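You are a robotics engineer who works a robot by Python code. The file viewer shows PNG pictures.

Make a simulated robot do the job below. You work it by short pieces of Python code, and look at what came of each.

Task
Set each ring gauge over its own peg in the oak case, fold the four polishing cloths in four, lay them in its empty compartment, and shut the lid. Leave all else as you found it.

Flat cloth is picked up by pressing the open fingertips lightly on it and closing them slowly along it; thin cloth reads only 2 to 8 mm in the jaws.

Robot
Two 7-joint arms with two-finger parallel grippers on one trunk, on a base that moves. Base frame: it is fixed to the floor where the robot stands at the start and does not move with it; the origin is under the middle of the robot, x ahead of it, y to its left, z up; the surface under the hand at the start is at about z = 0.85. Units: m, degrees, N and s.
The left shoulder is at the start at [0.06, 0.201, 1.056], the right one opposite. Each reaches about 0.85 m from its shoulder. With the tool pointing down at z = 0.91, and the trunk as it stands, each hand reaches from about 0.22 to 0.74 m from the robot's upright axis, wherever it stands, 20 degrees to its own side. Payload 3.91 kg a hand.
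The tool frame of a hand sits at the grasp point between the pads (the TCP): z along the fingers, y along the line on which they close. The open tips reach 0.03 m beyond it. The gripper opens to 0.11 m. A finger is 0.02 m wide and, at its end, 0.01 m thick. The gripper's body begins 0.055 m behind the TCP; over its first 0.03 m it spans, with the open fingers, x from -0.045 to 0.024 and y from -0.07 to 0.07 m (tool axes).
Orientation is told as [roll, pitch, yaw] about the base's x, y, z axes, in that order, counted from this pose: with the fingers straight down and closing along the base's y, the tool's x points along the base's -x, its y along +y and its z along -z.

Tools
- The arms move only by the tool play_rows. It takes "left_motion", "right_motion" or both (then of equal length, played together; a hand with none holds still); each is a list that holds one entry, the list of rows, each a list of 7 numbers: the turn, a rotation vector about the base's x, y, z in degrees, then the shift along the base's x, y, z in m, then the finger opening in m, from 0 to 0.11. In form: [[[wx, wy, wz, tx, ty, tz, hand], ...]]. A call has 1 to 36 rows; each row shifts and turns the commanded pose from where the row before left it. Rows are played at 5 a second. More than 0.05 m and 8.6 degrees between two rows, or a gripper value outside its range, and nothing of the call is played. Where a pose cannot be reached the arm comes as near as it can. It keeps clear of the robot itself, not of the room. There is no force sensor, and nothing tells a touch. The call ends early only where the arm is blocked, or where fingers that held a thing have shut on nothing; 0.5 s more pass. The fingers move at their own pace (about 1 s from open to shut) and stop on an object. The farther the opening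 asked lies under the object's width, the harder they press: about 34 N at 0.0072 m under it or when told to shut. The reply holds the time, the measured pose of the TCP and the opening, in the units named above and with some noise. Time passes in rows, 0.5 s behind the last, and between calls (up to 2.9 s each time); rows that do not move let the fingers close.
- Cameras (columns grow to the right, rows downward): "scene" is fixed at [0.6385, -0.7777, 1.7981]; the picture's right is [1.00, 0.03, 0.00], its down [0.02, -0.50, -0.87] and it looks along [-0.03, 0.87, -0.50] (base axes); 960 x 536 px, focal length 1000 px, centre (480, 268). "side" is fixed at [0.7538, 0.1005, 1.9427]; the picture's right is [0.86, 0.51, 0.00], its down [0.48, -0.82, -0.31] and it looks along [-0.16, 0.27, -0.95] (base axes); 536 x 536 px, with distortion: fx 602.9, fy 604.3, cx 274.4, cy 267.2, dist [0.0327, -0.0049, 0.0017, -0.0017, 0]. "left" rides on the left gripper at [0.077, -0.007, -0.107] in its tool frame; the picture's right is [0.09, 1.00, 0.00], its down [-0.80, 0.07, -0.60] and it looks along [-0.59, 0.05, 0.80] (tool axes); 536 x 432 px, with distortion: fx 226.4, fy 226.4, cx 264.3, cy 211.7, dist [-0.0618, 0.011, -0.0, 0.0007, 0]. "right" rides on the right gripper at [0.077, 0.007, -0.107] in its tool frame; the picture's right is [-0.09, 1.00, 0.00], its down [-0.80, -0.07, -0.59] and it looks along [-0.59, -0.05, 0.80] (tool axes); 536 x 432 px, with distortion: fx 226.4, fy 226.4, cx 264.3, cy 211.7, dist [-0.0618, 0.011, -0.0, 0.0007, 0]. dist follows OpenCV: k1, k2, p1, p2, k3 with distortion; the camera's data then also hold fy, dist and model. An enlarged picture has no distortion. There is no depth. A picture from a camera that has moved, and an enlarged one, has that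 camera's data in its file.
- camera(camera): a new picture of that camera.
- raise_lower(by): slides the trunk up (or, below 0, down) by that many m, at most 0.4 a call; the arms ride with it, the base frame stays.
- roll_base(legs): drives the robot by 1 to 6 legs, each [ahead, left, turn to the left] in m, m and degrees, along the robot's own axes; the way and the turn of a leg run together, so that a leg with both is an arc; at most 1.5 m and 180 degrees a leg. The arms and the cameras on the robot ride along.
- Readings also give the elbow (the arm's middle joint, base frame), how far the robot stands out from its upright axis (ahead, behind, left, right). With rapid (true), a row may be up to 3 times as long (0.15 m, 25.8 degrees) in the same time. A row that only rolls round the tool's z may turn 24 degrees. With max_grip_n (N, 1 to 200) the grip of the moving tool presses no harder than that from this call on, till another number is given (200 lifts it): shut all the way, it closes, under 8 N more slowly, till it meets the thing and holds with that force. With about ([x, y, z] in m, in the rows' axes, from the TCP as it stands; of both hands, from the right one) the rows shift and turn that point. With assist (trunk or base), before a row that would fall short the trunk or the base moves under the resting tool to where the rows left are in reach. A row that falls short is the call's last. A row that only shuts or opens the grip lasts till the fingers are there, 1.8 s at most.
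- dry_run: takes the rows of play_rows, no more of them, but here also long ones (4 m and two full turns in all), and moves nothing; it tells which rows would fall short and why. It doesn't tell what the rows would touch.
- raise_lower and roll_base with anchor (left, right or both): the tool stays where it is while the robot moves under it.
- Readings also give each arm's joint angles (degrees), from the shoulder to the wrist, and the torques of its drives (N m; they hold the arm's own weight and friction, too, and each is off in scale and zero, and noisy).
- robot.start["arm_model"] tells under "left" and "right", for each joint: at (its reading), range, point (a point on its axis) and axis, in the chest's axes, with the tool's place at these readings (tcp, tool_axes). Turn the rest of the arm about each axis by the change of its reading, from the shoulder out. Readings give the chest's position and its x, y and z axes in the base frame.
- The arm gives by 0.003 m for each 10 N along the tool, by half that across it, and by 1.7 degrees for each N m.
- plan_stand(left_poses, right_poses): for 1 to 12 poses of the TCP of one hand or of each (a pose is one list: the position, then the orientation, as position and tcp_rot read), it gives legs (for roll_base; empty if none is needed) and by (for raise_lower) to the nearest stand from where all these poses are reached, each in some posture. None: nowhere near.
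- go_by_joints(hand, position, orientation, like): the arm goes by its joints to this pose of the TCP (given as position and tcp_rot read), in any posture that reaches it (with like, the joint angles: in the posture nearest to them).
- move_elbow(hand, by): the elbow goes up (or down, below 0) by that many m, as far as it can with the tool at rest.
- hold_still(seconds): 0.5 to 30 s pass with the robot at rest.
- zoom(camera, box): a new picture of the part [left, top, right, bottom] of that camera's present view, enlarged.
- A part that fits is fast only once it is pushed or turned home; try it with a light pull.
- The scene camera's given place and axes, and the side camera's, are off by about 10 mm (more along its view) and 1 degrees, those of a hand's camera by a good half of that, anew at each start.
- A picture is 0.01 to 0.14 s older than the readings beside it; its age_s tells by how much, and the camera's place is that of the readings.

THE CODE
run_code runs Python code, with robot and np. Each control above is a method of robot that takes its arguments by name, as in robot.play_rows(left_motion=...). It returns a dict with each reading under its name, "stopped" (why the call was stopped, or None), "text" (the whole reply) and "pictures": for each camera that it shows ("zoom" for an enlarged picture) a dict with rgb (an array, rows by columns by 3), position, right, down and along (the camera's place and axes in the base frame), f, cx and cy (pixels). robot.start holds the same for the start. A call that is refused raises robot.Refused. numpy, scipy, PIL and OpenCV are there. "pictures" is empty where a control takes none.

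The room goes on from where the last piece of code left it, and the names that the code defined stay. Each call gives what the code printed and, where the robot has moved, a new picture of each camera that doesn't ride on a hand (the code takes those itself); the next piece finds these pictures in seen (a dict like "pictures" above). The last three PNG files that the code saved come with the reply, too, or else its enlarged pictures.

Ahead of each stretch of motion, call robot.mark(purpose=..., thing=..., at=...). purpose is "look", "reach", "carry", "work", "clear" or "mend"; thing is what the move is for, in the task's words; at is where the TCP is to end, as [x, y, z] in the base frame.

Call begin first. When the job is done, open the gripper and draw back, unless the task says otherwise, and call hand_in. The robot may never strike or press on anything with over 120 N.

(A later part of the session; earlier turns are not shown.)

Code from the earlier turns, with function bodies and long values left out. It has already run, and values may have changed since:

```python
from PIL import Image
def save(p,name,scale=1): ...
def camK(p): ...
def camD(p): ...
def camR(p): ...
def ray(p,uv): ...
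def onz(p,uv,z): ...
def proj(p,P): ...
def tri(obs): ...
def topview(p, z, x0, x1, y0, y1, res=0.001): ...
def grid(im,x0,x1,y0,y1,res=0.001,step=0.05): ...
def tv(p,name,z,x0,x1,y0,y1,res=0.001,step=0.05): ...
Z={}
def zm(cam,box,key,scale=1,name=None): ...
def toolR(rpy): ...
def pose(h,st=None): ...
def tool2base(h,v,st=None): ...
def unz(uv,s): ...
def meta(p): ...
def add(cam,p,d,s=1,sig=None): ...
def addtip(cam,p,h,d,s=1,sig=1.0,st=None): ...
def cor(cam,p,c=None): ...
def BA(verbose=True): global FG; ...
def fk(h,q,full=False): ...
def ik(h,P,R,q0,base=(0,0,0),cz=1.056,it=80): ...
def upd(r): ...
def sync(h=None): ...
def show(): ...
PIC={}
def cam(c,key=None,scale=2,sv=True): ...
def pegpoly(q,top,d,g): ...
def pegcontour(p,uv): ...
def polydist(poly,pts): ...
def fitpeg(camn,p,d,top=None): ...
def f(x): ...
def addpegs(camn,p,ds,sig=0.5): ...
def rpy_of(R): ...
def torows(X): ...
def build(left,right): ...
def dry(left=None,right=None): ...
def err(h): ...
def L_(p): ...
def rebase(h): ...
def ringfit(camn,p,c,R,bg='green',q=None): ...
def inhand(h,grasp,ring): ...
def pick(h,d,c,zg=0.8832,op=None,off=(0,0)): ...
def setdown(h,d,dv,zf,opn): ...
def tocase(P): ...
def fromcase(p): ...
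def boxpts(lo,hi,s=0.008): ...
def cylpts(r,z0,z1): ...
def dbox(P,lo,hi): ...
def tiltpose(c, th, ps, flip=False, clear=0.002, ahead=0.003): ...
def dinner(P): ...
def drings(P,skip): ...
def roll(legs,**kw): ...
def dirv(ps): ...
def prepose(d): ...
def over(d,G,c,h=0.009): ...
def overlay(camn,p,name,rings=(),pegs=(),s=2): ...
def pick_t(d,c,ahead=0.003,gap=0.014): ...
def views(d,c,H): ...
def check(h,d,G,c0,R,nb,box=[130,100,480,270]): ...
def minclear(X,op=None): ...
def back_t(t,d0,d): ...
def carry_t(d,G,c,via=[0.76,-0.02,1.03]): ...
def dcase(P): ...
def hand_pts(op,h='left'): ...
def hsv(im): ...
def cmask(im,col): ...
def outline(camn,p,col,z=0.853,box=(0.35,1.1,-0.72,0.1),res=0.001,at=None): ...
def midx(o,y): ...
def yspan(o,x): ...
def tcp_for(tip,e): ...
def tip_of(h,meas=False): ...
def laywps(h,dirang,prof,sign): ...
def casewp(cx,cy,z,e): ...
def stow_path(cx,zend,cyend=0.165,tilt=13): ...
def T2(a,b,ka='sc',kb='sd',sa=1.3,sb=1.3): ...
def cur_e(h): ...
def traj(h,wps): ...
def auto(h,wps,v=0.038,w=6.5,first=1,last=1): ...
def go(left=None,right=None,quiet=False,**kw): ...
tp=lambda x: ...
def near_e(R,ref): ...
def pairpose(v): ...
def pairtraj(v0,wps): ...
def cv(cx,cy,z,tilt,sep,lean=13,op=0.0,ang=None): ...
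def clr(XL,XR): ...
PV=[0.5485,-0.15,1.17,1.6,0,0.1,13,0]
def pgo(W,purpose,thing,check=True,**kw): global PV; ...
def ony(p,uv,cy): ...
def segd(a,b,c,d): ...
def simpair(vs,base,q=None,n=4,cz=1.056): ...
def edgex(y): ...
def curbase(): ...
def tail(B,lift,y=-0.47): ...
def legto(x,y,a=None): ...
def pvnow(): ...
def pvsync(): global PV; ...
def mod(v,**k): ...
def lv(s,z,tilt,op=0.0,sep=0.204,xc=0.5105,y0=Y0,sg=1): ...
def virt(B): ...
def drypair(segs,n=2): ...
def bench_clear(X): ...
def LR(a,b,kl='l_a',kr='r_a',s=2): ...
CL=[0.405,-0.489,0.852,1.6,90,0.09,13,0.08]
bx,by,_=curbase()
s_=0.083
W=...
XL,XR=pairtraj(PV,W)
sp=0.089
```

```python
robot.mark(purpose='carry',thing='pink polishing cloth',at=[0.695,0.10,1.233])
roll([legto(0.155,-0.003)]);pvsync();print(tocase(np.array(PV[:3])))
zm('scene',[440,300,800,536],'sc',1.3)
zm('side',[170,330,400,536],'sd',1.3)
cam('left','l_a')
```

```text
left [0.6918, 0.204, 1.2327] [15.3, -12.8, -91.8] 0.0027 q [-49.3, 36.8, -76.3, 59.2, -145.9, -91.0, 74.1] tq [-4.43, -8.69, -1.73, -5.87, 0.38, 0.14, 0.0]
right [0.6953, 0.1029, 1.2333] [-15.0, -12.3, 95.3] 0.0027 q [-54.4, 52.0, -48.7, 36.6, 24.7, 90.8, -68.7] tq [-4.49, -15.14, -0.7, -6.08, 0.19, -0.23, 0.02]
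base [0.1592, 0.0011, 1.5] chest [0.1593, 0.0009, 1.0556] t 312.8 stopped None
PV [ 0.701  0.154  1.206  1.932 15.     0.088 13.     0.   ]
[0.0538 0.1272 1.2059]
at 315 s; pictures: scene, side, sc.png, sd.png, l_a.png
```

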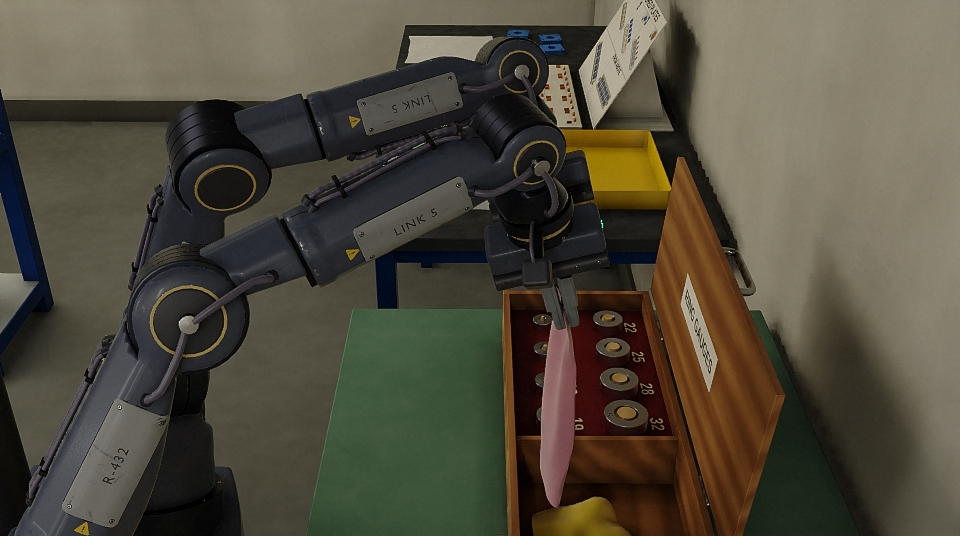

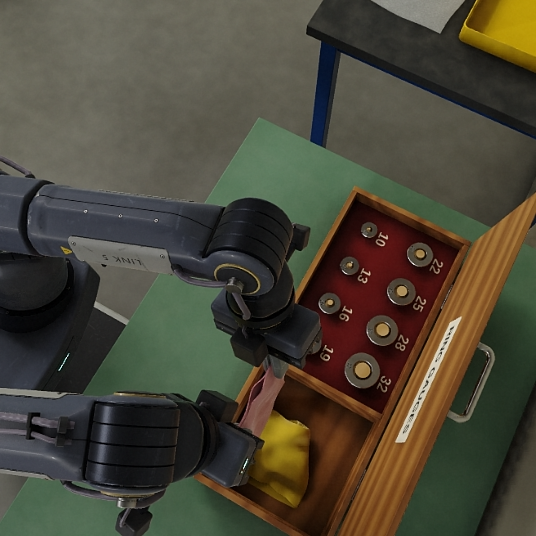

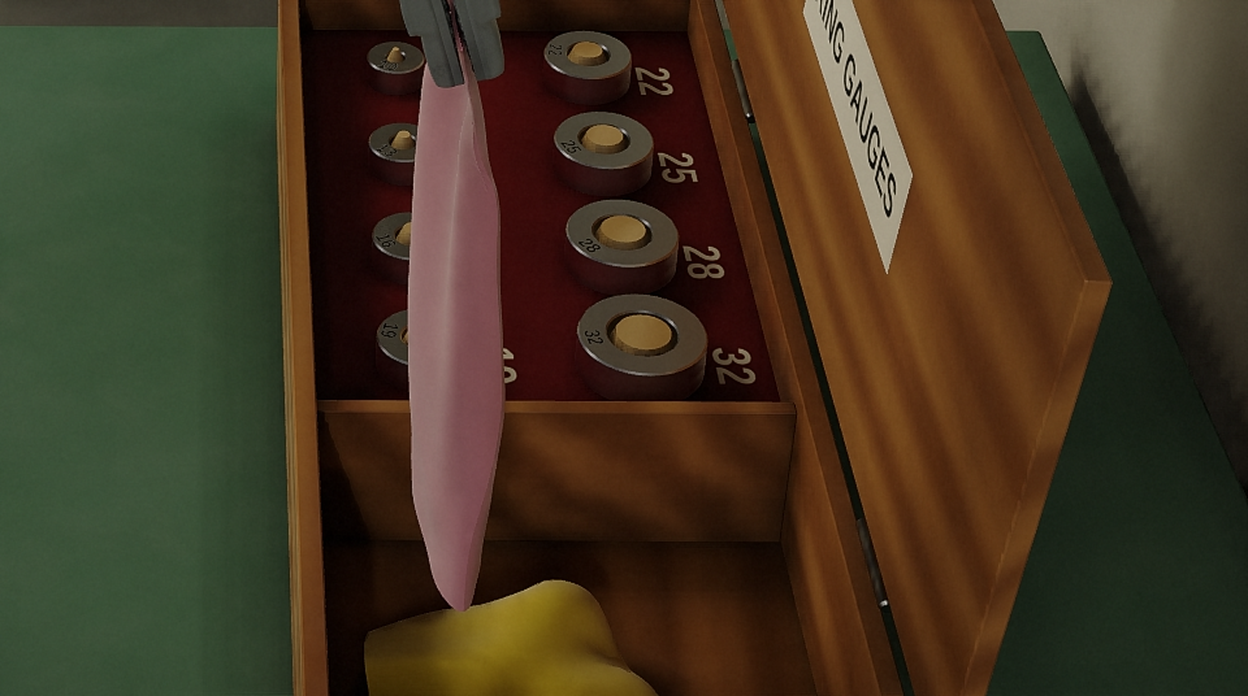

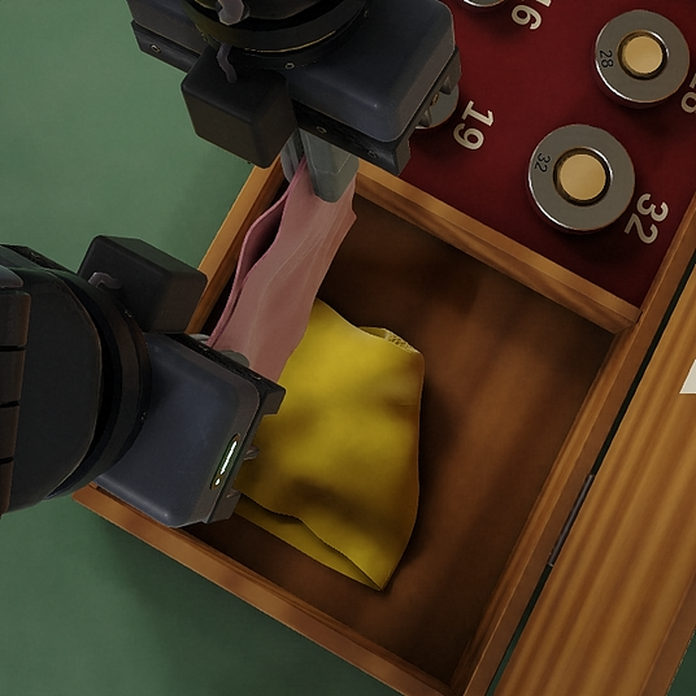

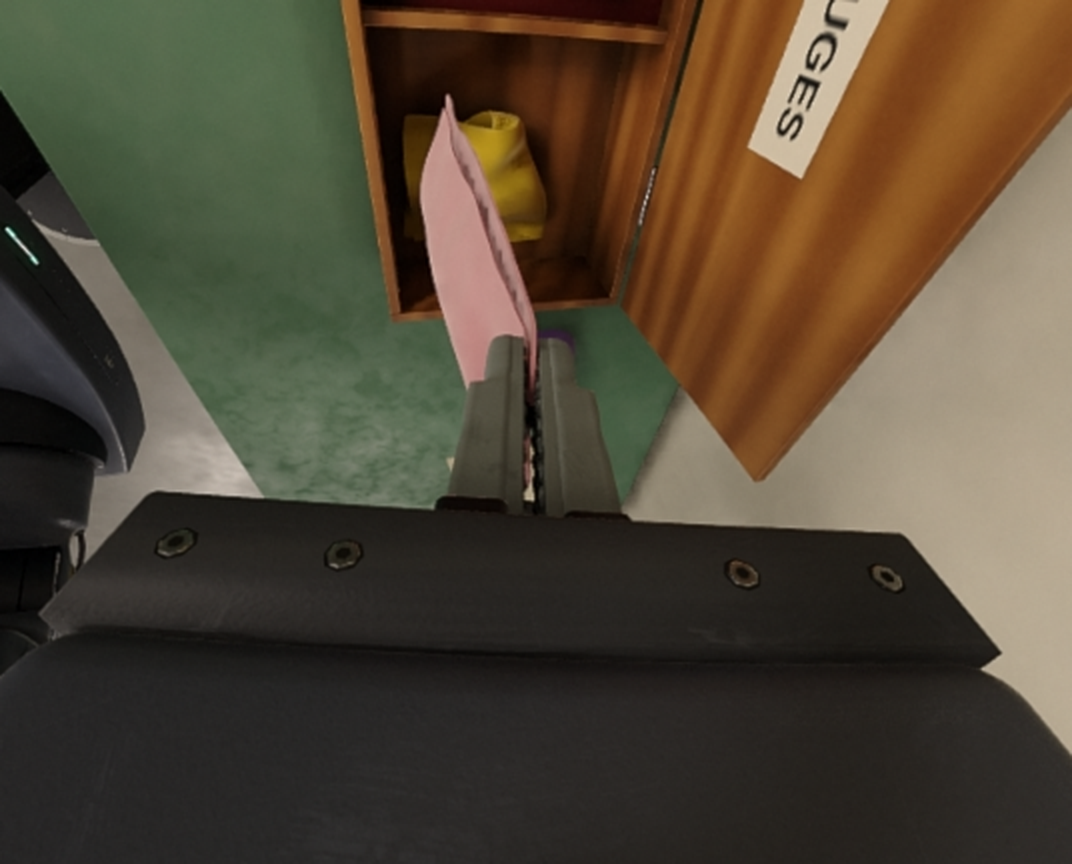

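```python
W=[(4,cv(0.052,0.124,1.135,15,sp)),(8,cv(0.115,0.124,1.075,16,sp)),(13,cv(0.19,0.124,1.005,19,sp))]
XL,XR=pairtraj(PV,W);dry(XL,XR)
pgo(W,'work','pink polishing cloth')
zm('scene',[440,300,800,536],'sc',1.3)
zm('side',[170,330,400,536],'sd',1.3)
cam('left','l_a')
```

```text
every row is in reach
clear 0.026
left at [0.8257, 0.2047, 1.031] [19.5, -12.1, -92.5] open 0.0027 err mm [-0.7 -0.2 -0.5] q [-28.1, 57.9, -62.5, 57.3, -130.7, -67.7, 64.5]
right at [0.8291, 0.1028, 1.0315] [-19.4, -12.3, 95.9] open 0.0027 err mm [-0.2 -0.2 -0. ] q [-38.8, 70.6, -42.8, 35.0, 28.7, 66.9, -77.0]
at 318 s; pictures: scene, side, sc.png, sd.png, l_a.png
```

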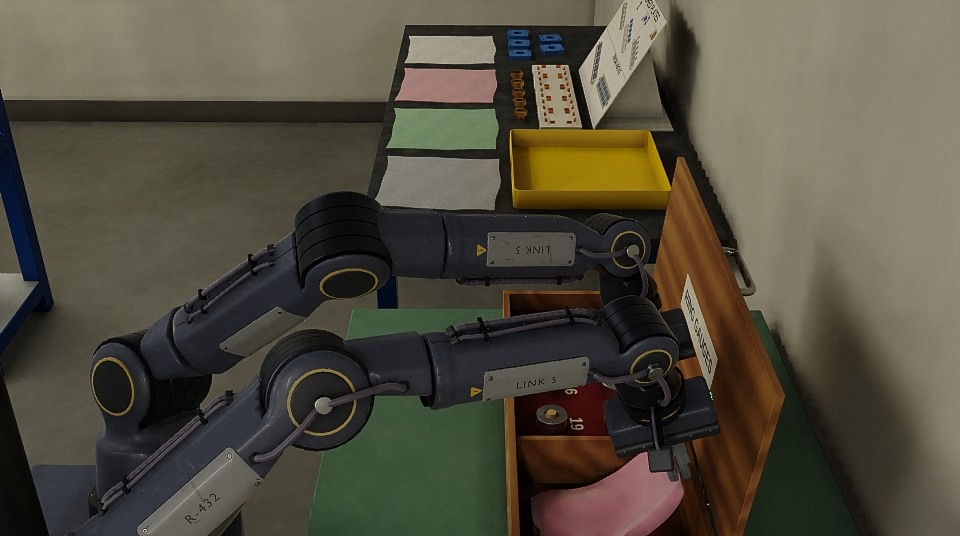

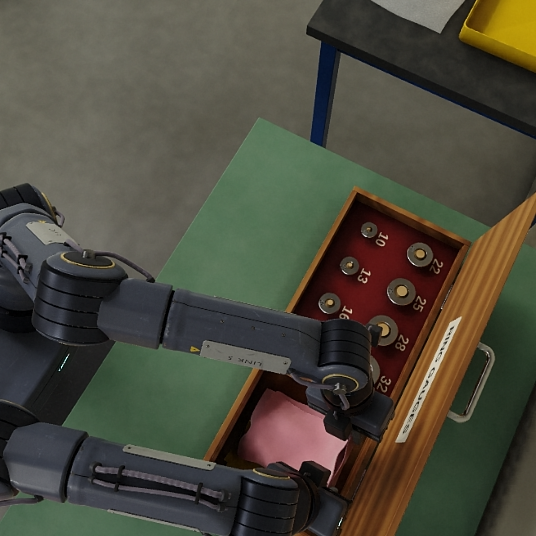

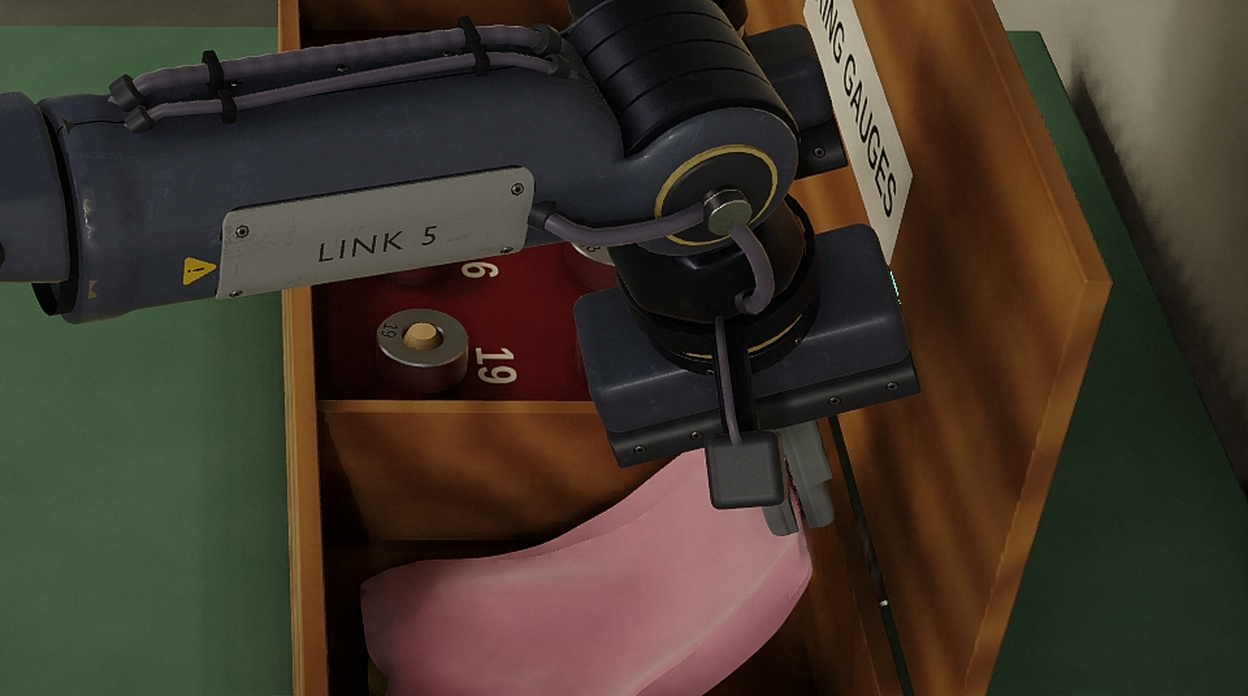

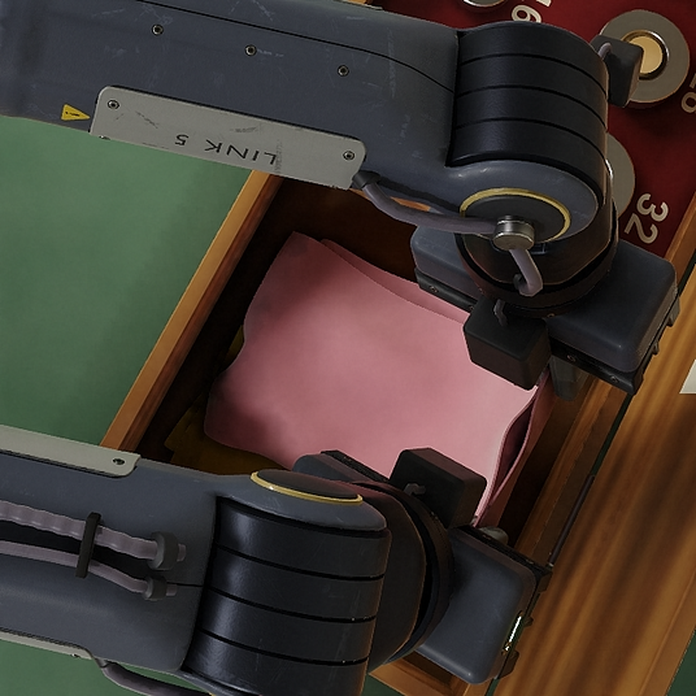

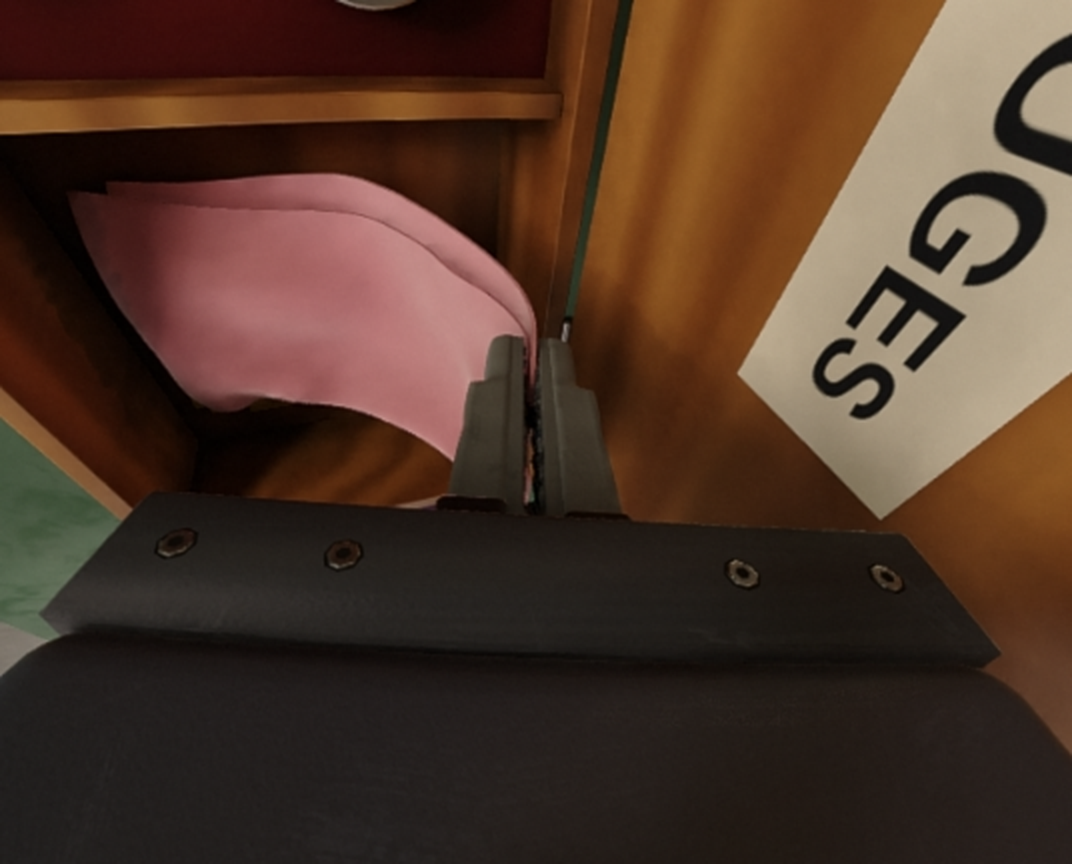

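```python
ps=cor('scene',Z['sc']);pd=cor('side',Z['sd']);pl=cor('left',PIC['l_a'])
for n,a,b in [('top corner',(295,232),(68,193)),('under corner',(323,238),(107,183))]:
    X,r=tri([(pd,unz(a,1.3)),(pl,unz(b,2))]);print(n,np.round(tocase(X),3),r)
for uv in [(205,430),(215,385),(243,325)]: print(np.round(tocase(onz(pd,unz(uv,1.3),0.88)),3))
for v in [cv(0.06,0.118,0.915,20,sp),cv(0.056,0.118,0.912,17,sp),cv(0.056,0.118,0.905,15,sp)]:
    o=[]
    for op in(0.004,0.024):
        for h in('left','right'):
            P,R=pairpose(v)[h];o.append(round(float(minclear(np.array([np.r_[P,rpy_of(R),op]]))),3))
    print(np.round(v,3),o)
```

```text
top corner [0.03  0.181 0.869] [[-0.4, -1.2], [1.4, 0.6]]
under corner [0.046 0.185 0.871] [[-0.2, -0.4], [0.5, 0.2]]
[0.04 0.06 0.88]
[0.033 0.084 0.88 ]
[0.031 0.12  0.88 ]
[ 0.707  0.145  0.915  1.631 20.     0.089 13.     0.   ] [0.018, 0.018, 0.008, 0.008]
[ 0.703  0.144  0.912  1.631 17.     0.089 13.     0.   ] [0.015, 0.015, 0.005, 0.005]
[ 0.703  0.144  0.905  1.631 15.     0.089 13.     0.   ] [0.015, 0.015, 0.005, 0.005]
at 318 s; pictures: none, as the robot has not moved
```

```python
W=[(4,cv(0.145,0.123,0.985,23,sp)),(8,cv(0.098,0.122,0.955,25,sp)),(13,cv(0.062,0.122,0.915,20,sp))]
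XL,XR=pairtraj(PV,W);dry(XL,XR)
pgo(W,'work','pink polishing cloth')
zm('side',[170,330,400,536],'sd',1.3)
zm('left',[60,0,460,260],'lz',1.3)
zm('scene',[460,400,720,536],'sc',1.3)
```

```text
every row is in reach
clear 0.02
left at [0.6978, 0.1986, 0.9415] [20.3, -12.3, -92.8] open 0.0027 err mm [-0.2 -0.7  0.1] q [-39.2, 47.1, -58.8, 98.9, -125.1, -42.2, 43.4]
right at [0.7006, 0.0974, 0.9418] [-20.6, -12.3, 96.1] open 0.0027 err mm [-0.3  0.1  0.4] q [-55.7, 59.2, -40.7, 83.8, 32.7, 34.7, -85.6]
at 321 s; pictures: scene, side, sd.png, lz.png, sc.png
```

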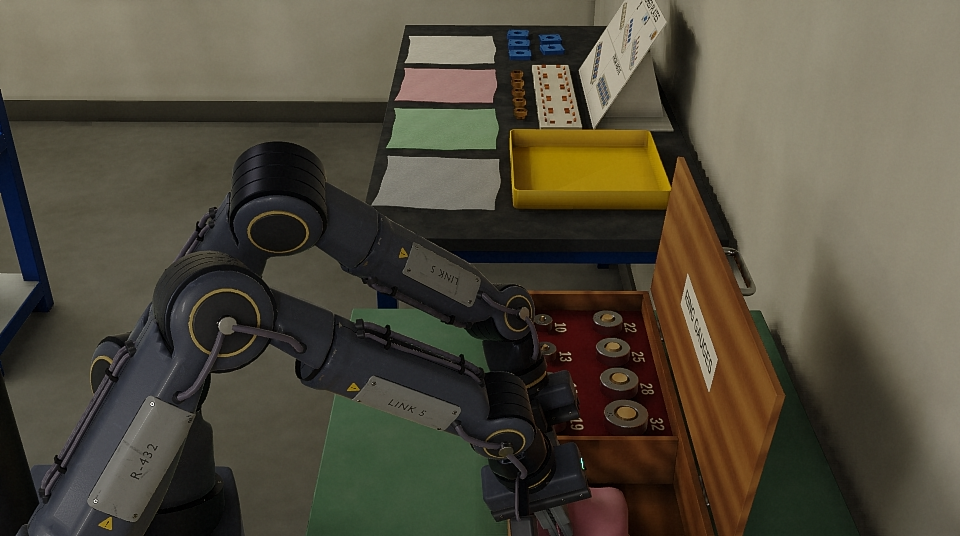

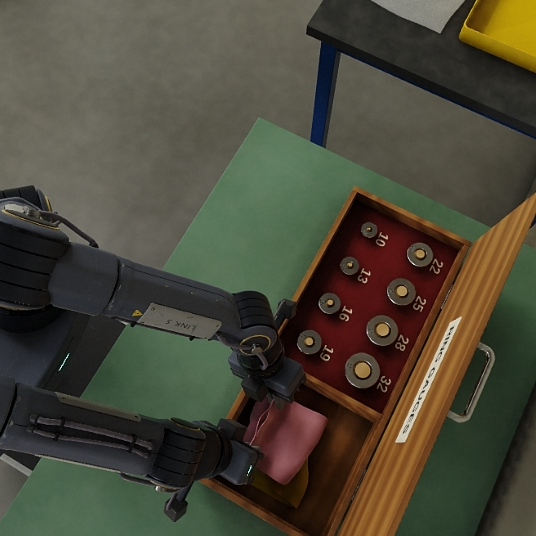

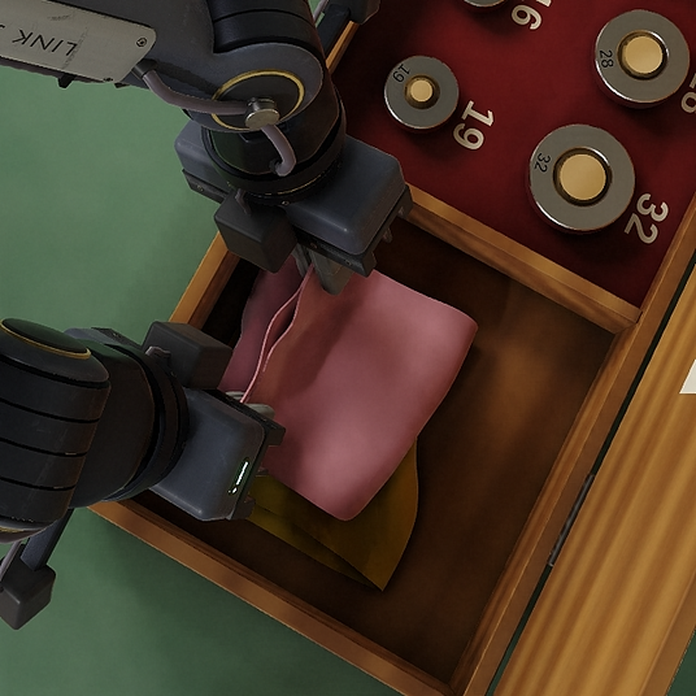

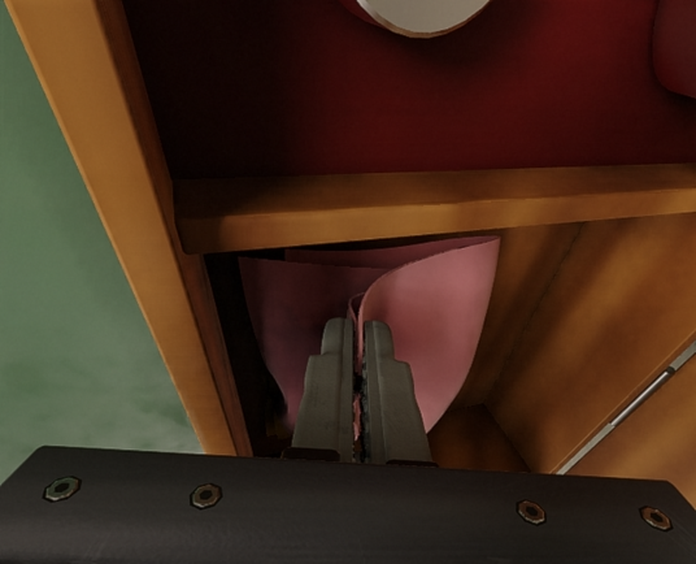

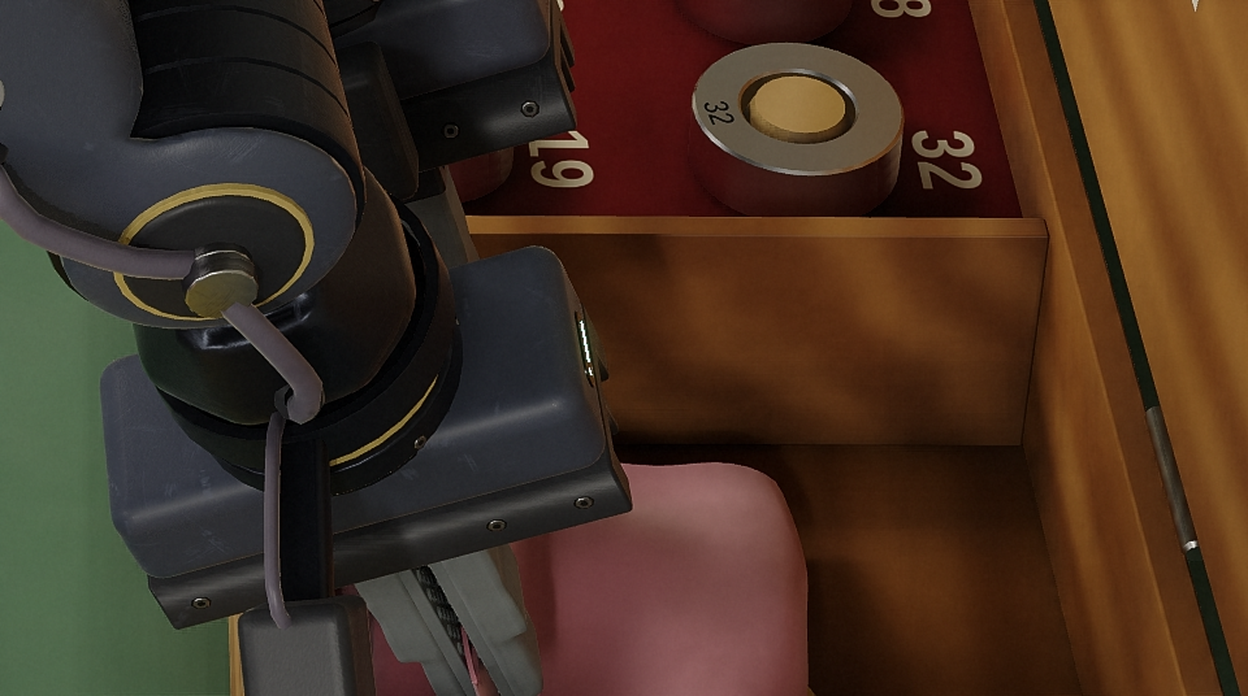

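```python
W=[(1,cv(0.061,0.122,0.913,20,sp,op=0.018)),(3,cv(0.061,0.122,0.913,20,sp,op=0.022)),(6,cv(0.047,0.122,0.96,18,sp+0.004,op=0.024)),(11,cv(0.0,0.09,1.04,15,0.16,lean=8,op=0.05))]
XL,XR=pairtraj(PV,W);print([round(minclear(X),3) for X in(XL,XR)])
pgo(W,'clear','pink polishing cloth')
zm('side',[170,330,400,536],'sd',1.3)
zm('scene',[460,400,720,536],'sc',1.3)
zm('left',[60,0,460,260],'lz',1.3)
```

```text
[np.float64(0.009), np.float64(0.009)]
clear 0.009
left at [0.6372, 0.1983, 1.0677] [15.2, -7.7, -90.5] open 0.0498 err mm [-1.  -0.3  0.2] q [-63.8, 39.1, -82.2, 98.4, -144.9, -60.0, 62.6]
right at [0.6431, 0.0298, 1.0679] [-15.2, -8.0, 93.8] open 0.0498 err mm [ 0.1 -0.8  0.4] q [-67.9, 42.5, -53.7, 88.3, 20.2, 55.2, -78.8]
at 324 s; pictures: scene, side, sd.png, sc.png, lz.png
```

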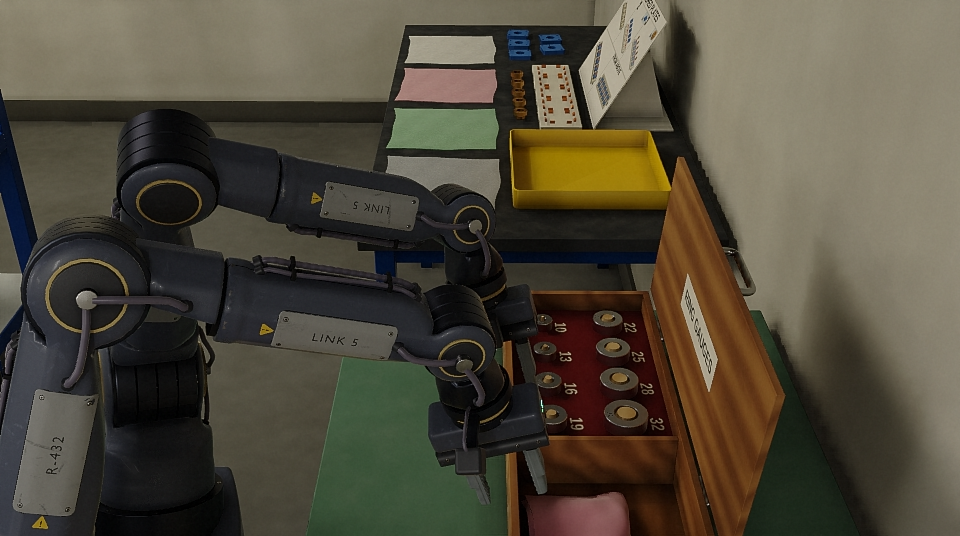

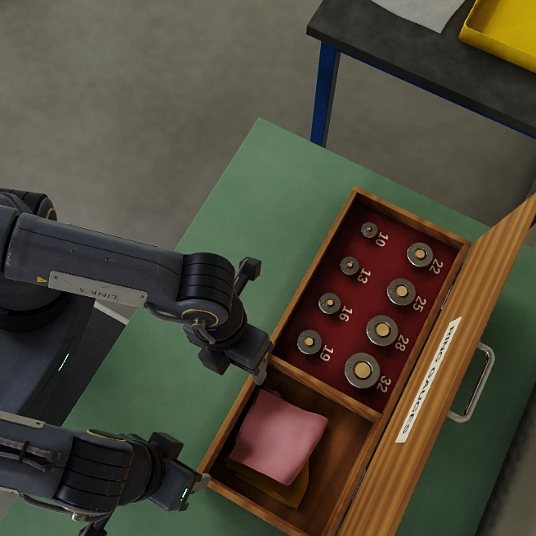

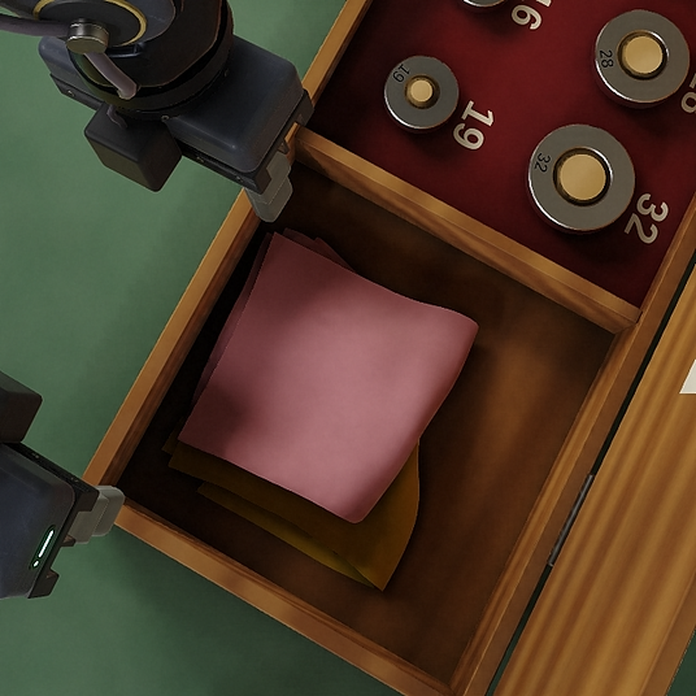

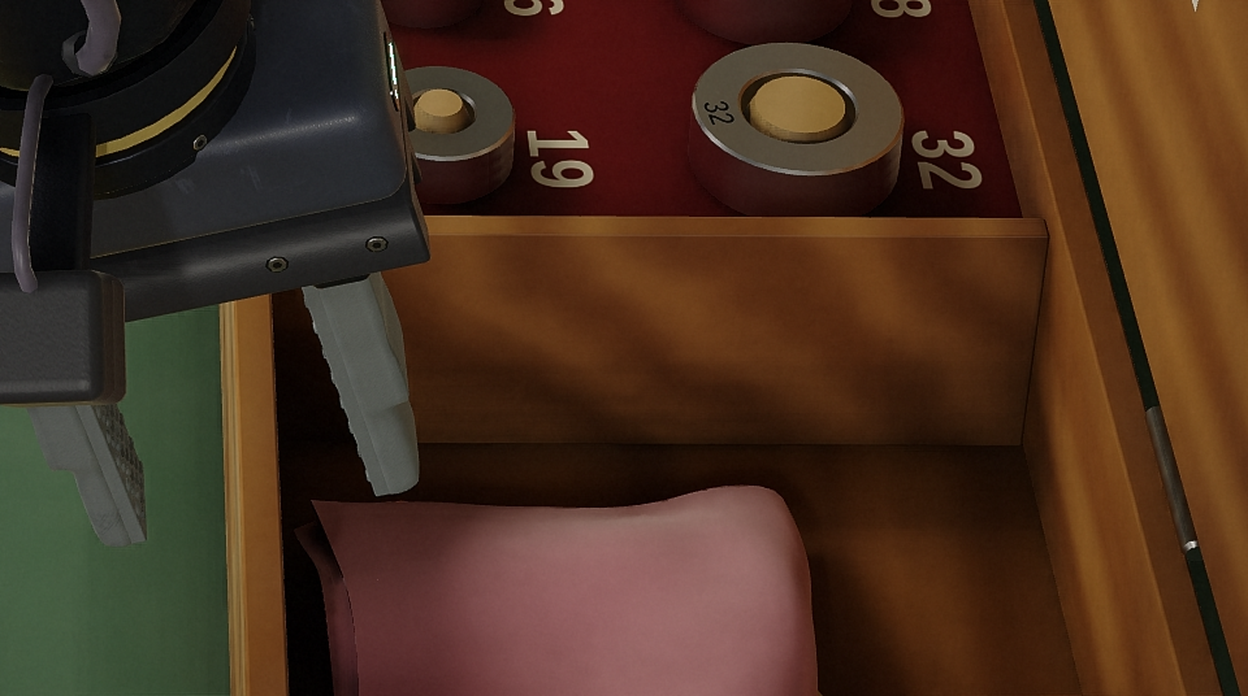

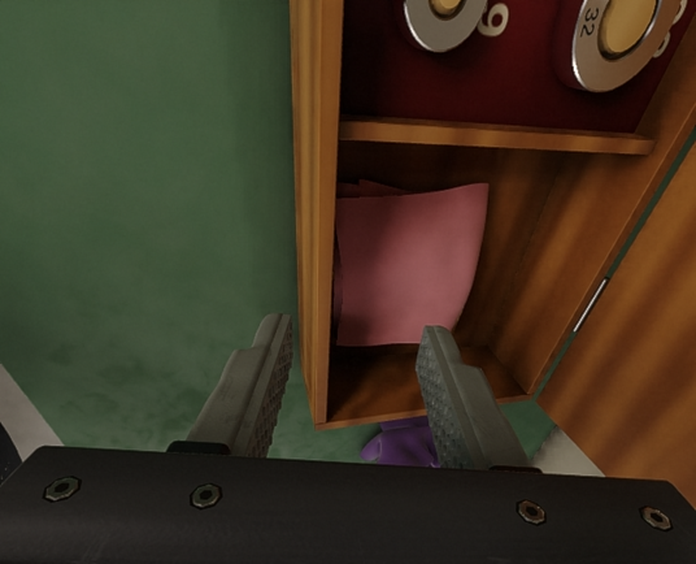

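```python
PIC['pu_l2']=cor('left',cam('left',sv=False));PIC['pu_r2']=cor('right',cam('right',sv=False))
Ba=(0.178,-0.45,1.5);Bb=(0.03,-0.45,1.5);Bc=(-0.16,-0.36,1.5)
seg=[(Ba,v) for v in [virt(Ba),[0.825,-0.453,0.96,1.5,0,0.2,0,0],[0.838,-0.453,0.851,1.5,0,0.2,0,0],[0.82,-0.45,0.97,8,0,0.2,0,0],[0.74,-0.43,0.995,45,0,0.2,0,0],[0.657,-0.40,0.99,91.6,0,0.2,0,0]]]
seg+=[(Bb,v) for v in [lv(0,0.99,0),lv(0.128,0.865,20),lv(0.14,0.96,20)]]
seg+=[(Bc,v) for v in [[0.325,-0.45,0.96,91.6,20,0.2,0,0],[0.32,-0.475,0.935,46,55,0.16,7,0],mod(CL,x=0.345),CL,[0.445,-0.489,0.955,1.6,60,s_,13,0],[0.47,-0.485,1.07,1.6,32,s_,13,0],[0.41,-0.39,1.185,1.6,19,s_,13,0],[0.39,-0.21,1.205,1.6,15,0.087,13,0]]]
print(drypair(seg,n=2))
```

```text
left : row 14, 15, 16, 17, 18, 19, 20, 21, 22, 23, 24 (row 14: the arm would meet the other arm; short by 0.088 m and 9.0  | right : row 14 (row 14: the arm would meet the other arm; short by 0.084 m and 9.0
at 324 s; pictures: scene, side
```

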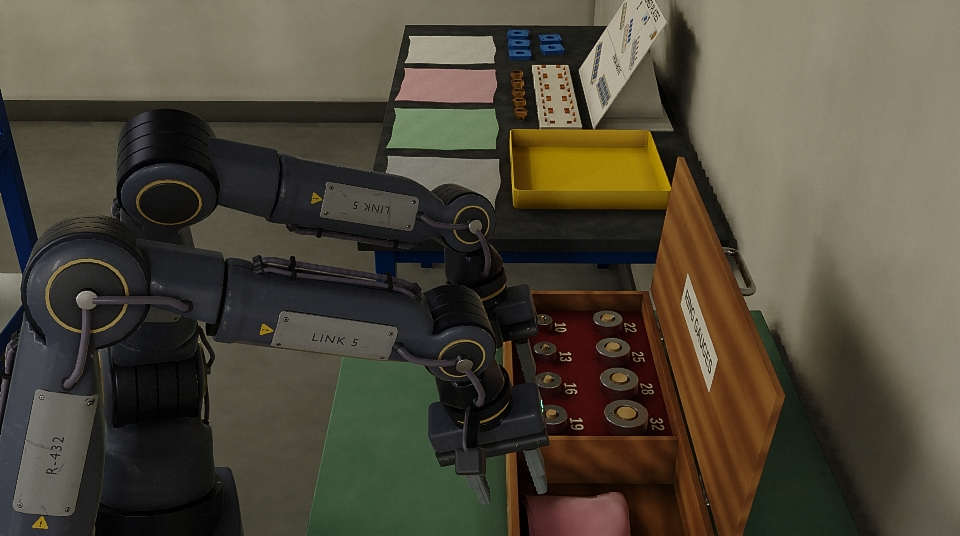

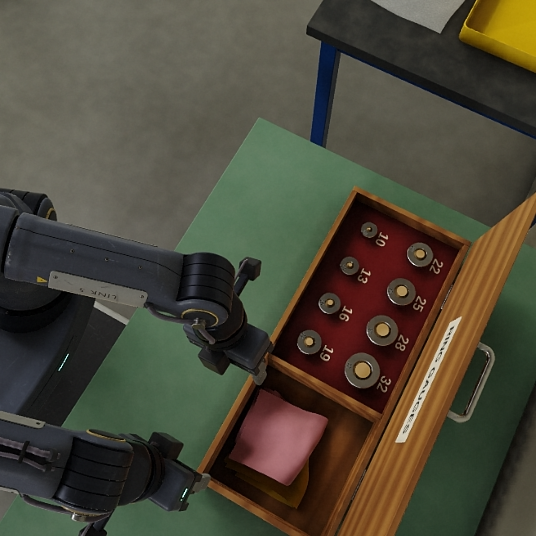

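```python
def mir(v,ym=-0.45):
    v=list(v);y=2*ym-v[1];v[0]+=-0.0285*(y-v[1]);v[1]=y;v[3]=3.2-v[3];return v
def mirB(B,ym=-0.45): return (B[0],2*ym-B[1],B[2])
head=[(Ba,v) for v in [virt(Ba),[0.825,-0.453,0.96,1.5,0,0.2,0,0],[0.838,-0.453,0.851,1.5,0,0.2,0,0]]]
mid=[(Ba,mir(v)) for v in [[0.82,-0.45,0.97,8,0,0.2,0,0],[0.74,-0.43,0.995,45,0,0.2,0,0],[0.657,-0.40,0.99,91.6,0,0.2,0,0]]]
mid+=[(Bb,mir(v)) for v in [lv(0,0.99,0),lv(0.128,0.865,20),lv(0.14,0.96,20)]]
print(drypair(head+mid,n=3))
for Bc_ in[(-0.16,-0.54,1.5),(-0.16,-0.48,1.5),(-0.16,-0.42,1.5),(-0.16,-0.35,1.5),(-0.16,-0.28,1.5)]:
    bx,by,_=Bc_
    tl=[(Bc_,v) for v in [mod(mir(lv(0.14,0.96,20)),x=0.32,y=by+0.09)]+[mir(v) for v in [[0.32,-0.475,0.935,46,55,0.16,7,0],mod(CL,x=0.345),CL,[0.445,-0.489,0.955,1.6,60,s_,13,0],[0.47,-0.485,1.07,1.6,32,s_,13,0]]]+[[0.39,by+0.15,1.205,1.6,15,0.087,13,0]]]
    print(Bc_,drypair(head[2:]+mid[1:3]+mid[3:]+tl,n=3))
```

```text
every row is in reach
(-0.16, -0.54, 1.5) every row is in reach
(-0.16, -0.48, 1.5) every row is in reach
(-0.16, -0.42, 1.5) every row is in reach
(-0.16, -0.35, 1.5) every row is in reach
(-0.16, -0.28, 1.5) every row is in reach
at 324 s; pictures: scene, side
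```

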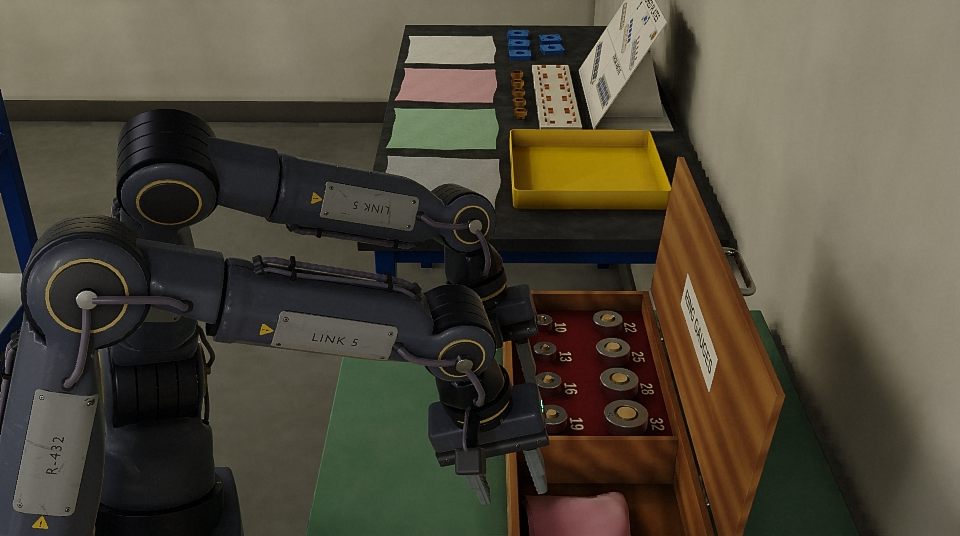

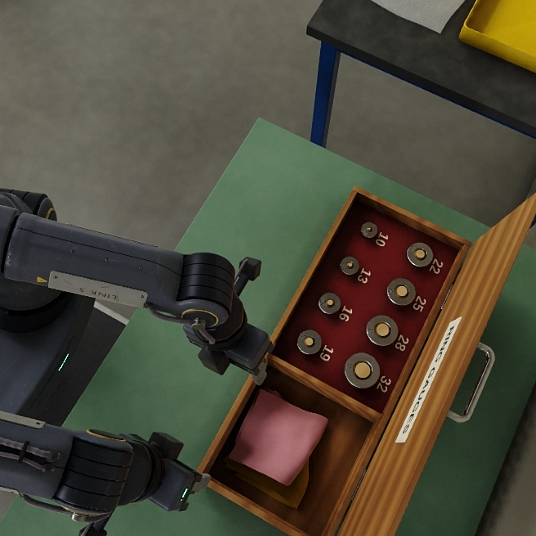

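```python
robot.mark(purpose='reach',thing='cream polishing cloth',at=[0.84,-0.555,0.99])
roll([legto(0.176,-0.45)]);pvsync()
PIC['pu_l3']=cor('left',cam('left',sv=False));PIC['pu_r3']=cor('right',cam('right',sv=False))
W=[(9,[0.836,-0.453,0.965,1.5,0,0.20,0,0.05])]
XL,XR=pairtraj(PV,W);dry(XL,XR)
pgo(W,'reach','cream polishing cloth',check=False)
def both(x0,x1,y0,y1,z=0.853,k=2):
    ims=[Image.fromarray(grid(topview(cor(c,cam(c,c[0]+'_a',sv=False)),z,x0,x1,y0,y1,0.001),x0,x1,y0,y1,0.001,0.05)) for c in('left','right')]
    a,b=ims;im=Image.new('RGB',(a.width*2,a.height));im.paste(a,(0,0));im.paste(b,(a.width,0));im.resize((im.width*k,im.height*k),Image.BICUBIC).save('both.png')
both(0.66,1.01,-0.63,-0.28)
save(PIC['l_a'],'l_a.png',2);save(PIC['r_a'],'r_a.png',2)
```

```text
left [0.6532, -0.2536, 1.0675] [15.2, -7.7, -90.7] 0.0498 q [-63.8, 39.1, -82.2, 98.4, -144.9, -60.0, 62.6] tq [-4.16, -7.02, -2.29, -5.42, 0.28, 0.17, -0.04]
right [0.6584, -0.4218, 1.0677] [-15.2, -8.0, 93.6] 0.0498 q [-67.9, 42.5, -53.6, 88.2, 20.3, 55.1, -78.8] tq [-3.88, -10.85, -2.07, -6.2, -0.02, -0.23, 0.03]
base [0.1732, -0.4488, 1.4] chest [0.1738, -0.4498, 1.0554] t 327.2 stopped None
PV [ 0.663 -0.337  1.04   1.785 15.     0.16   8.     0.05 ]
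every row is in reach
left at [0.8333, -0.3525, 0.9934] [0.0, 0.0, -88.4] open 0.0498 err mm [-0.1  0.5 -0.4] q [-28.1, 74.9, -65.7, 30.0, -138.4, -91.7, 90.9]
right at [0.8386, -0.5537, 0.9936] [-0.1, 0.0, 91.6] open 0.0498 err mm [-0.  -0.7 -0.2] q [-23.7, 68.8, -46.2, 32.8, 22.3, 87.4, -89.0]
at 330 s; pictures: scene, side, both.png, l_a.png, r_a.png
```

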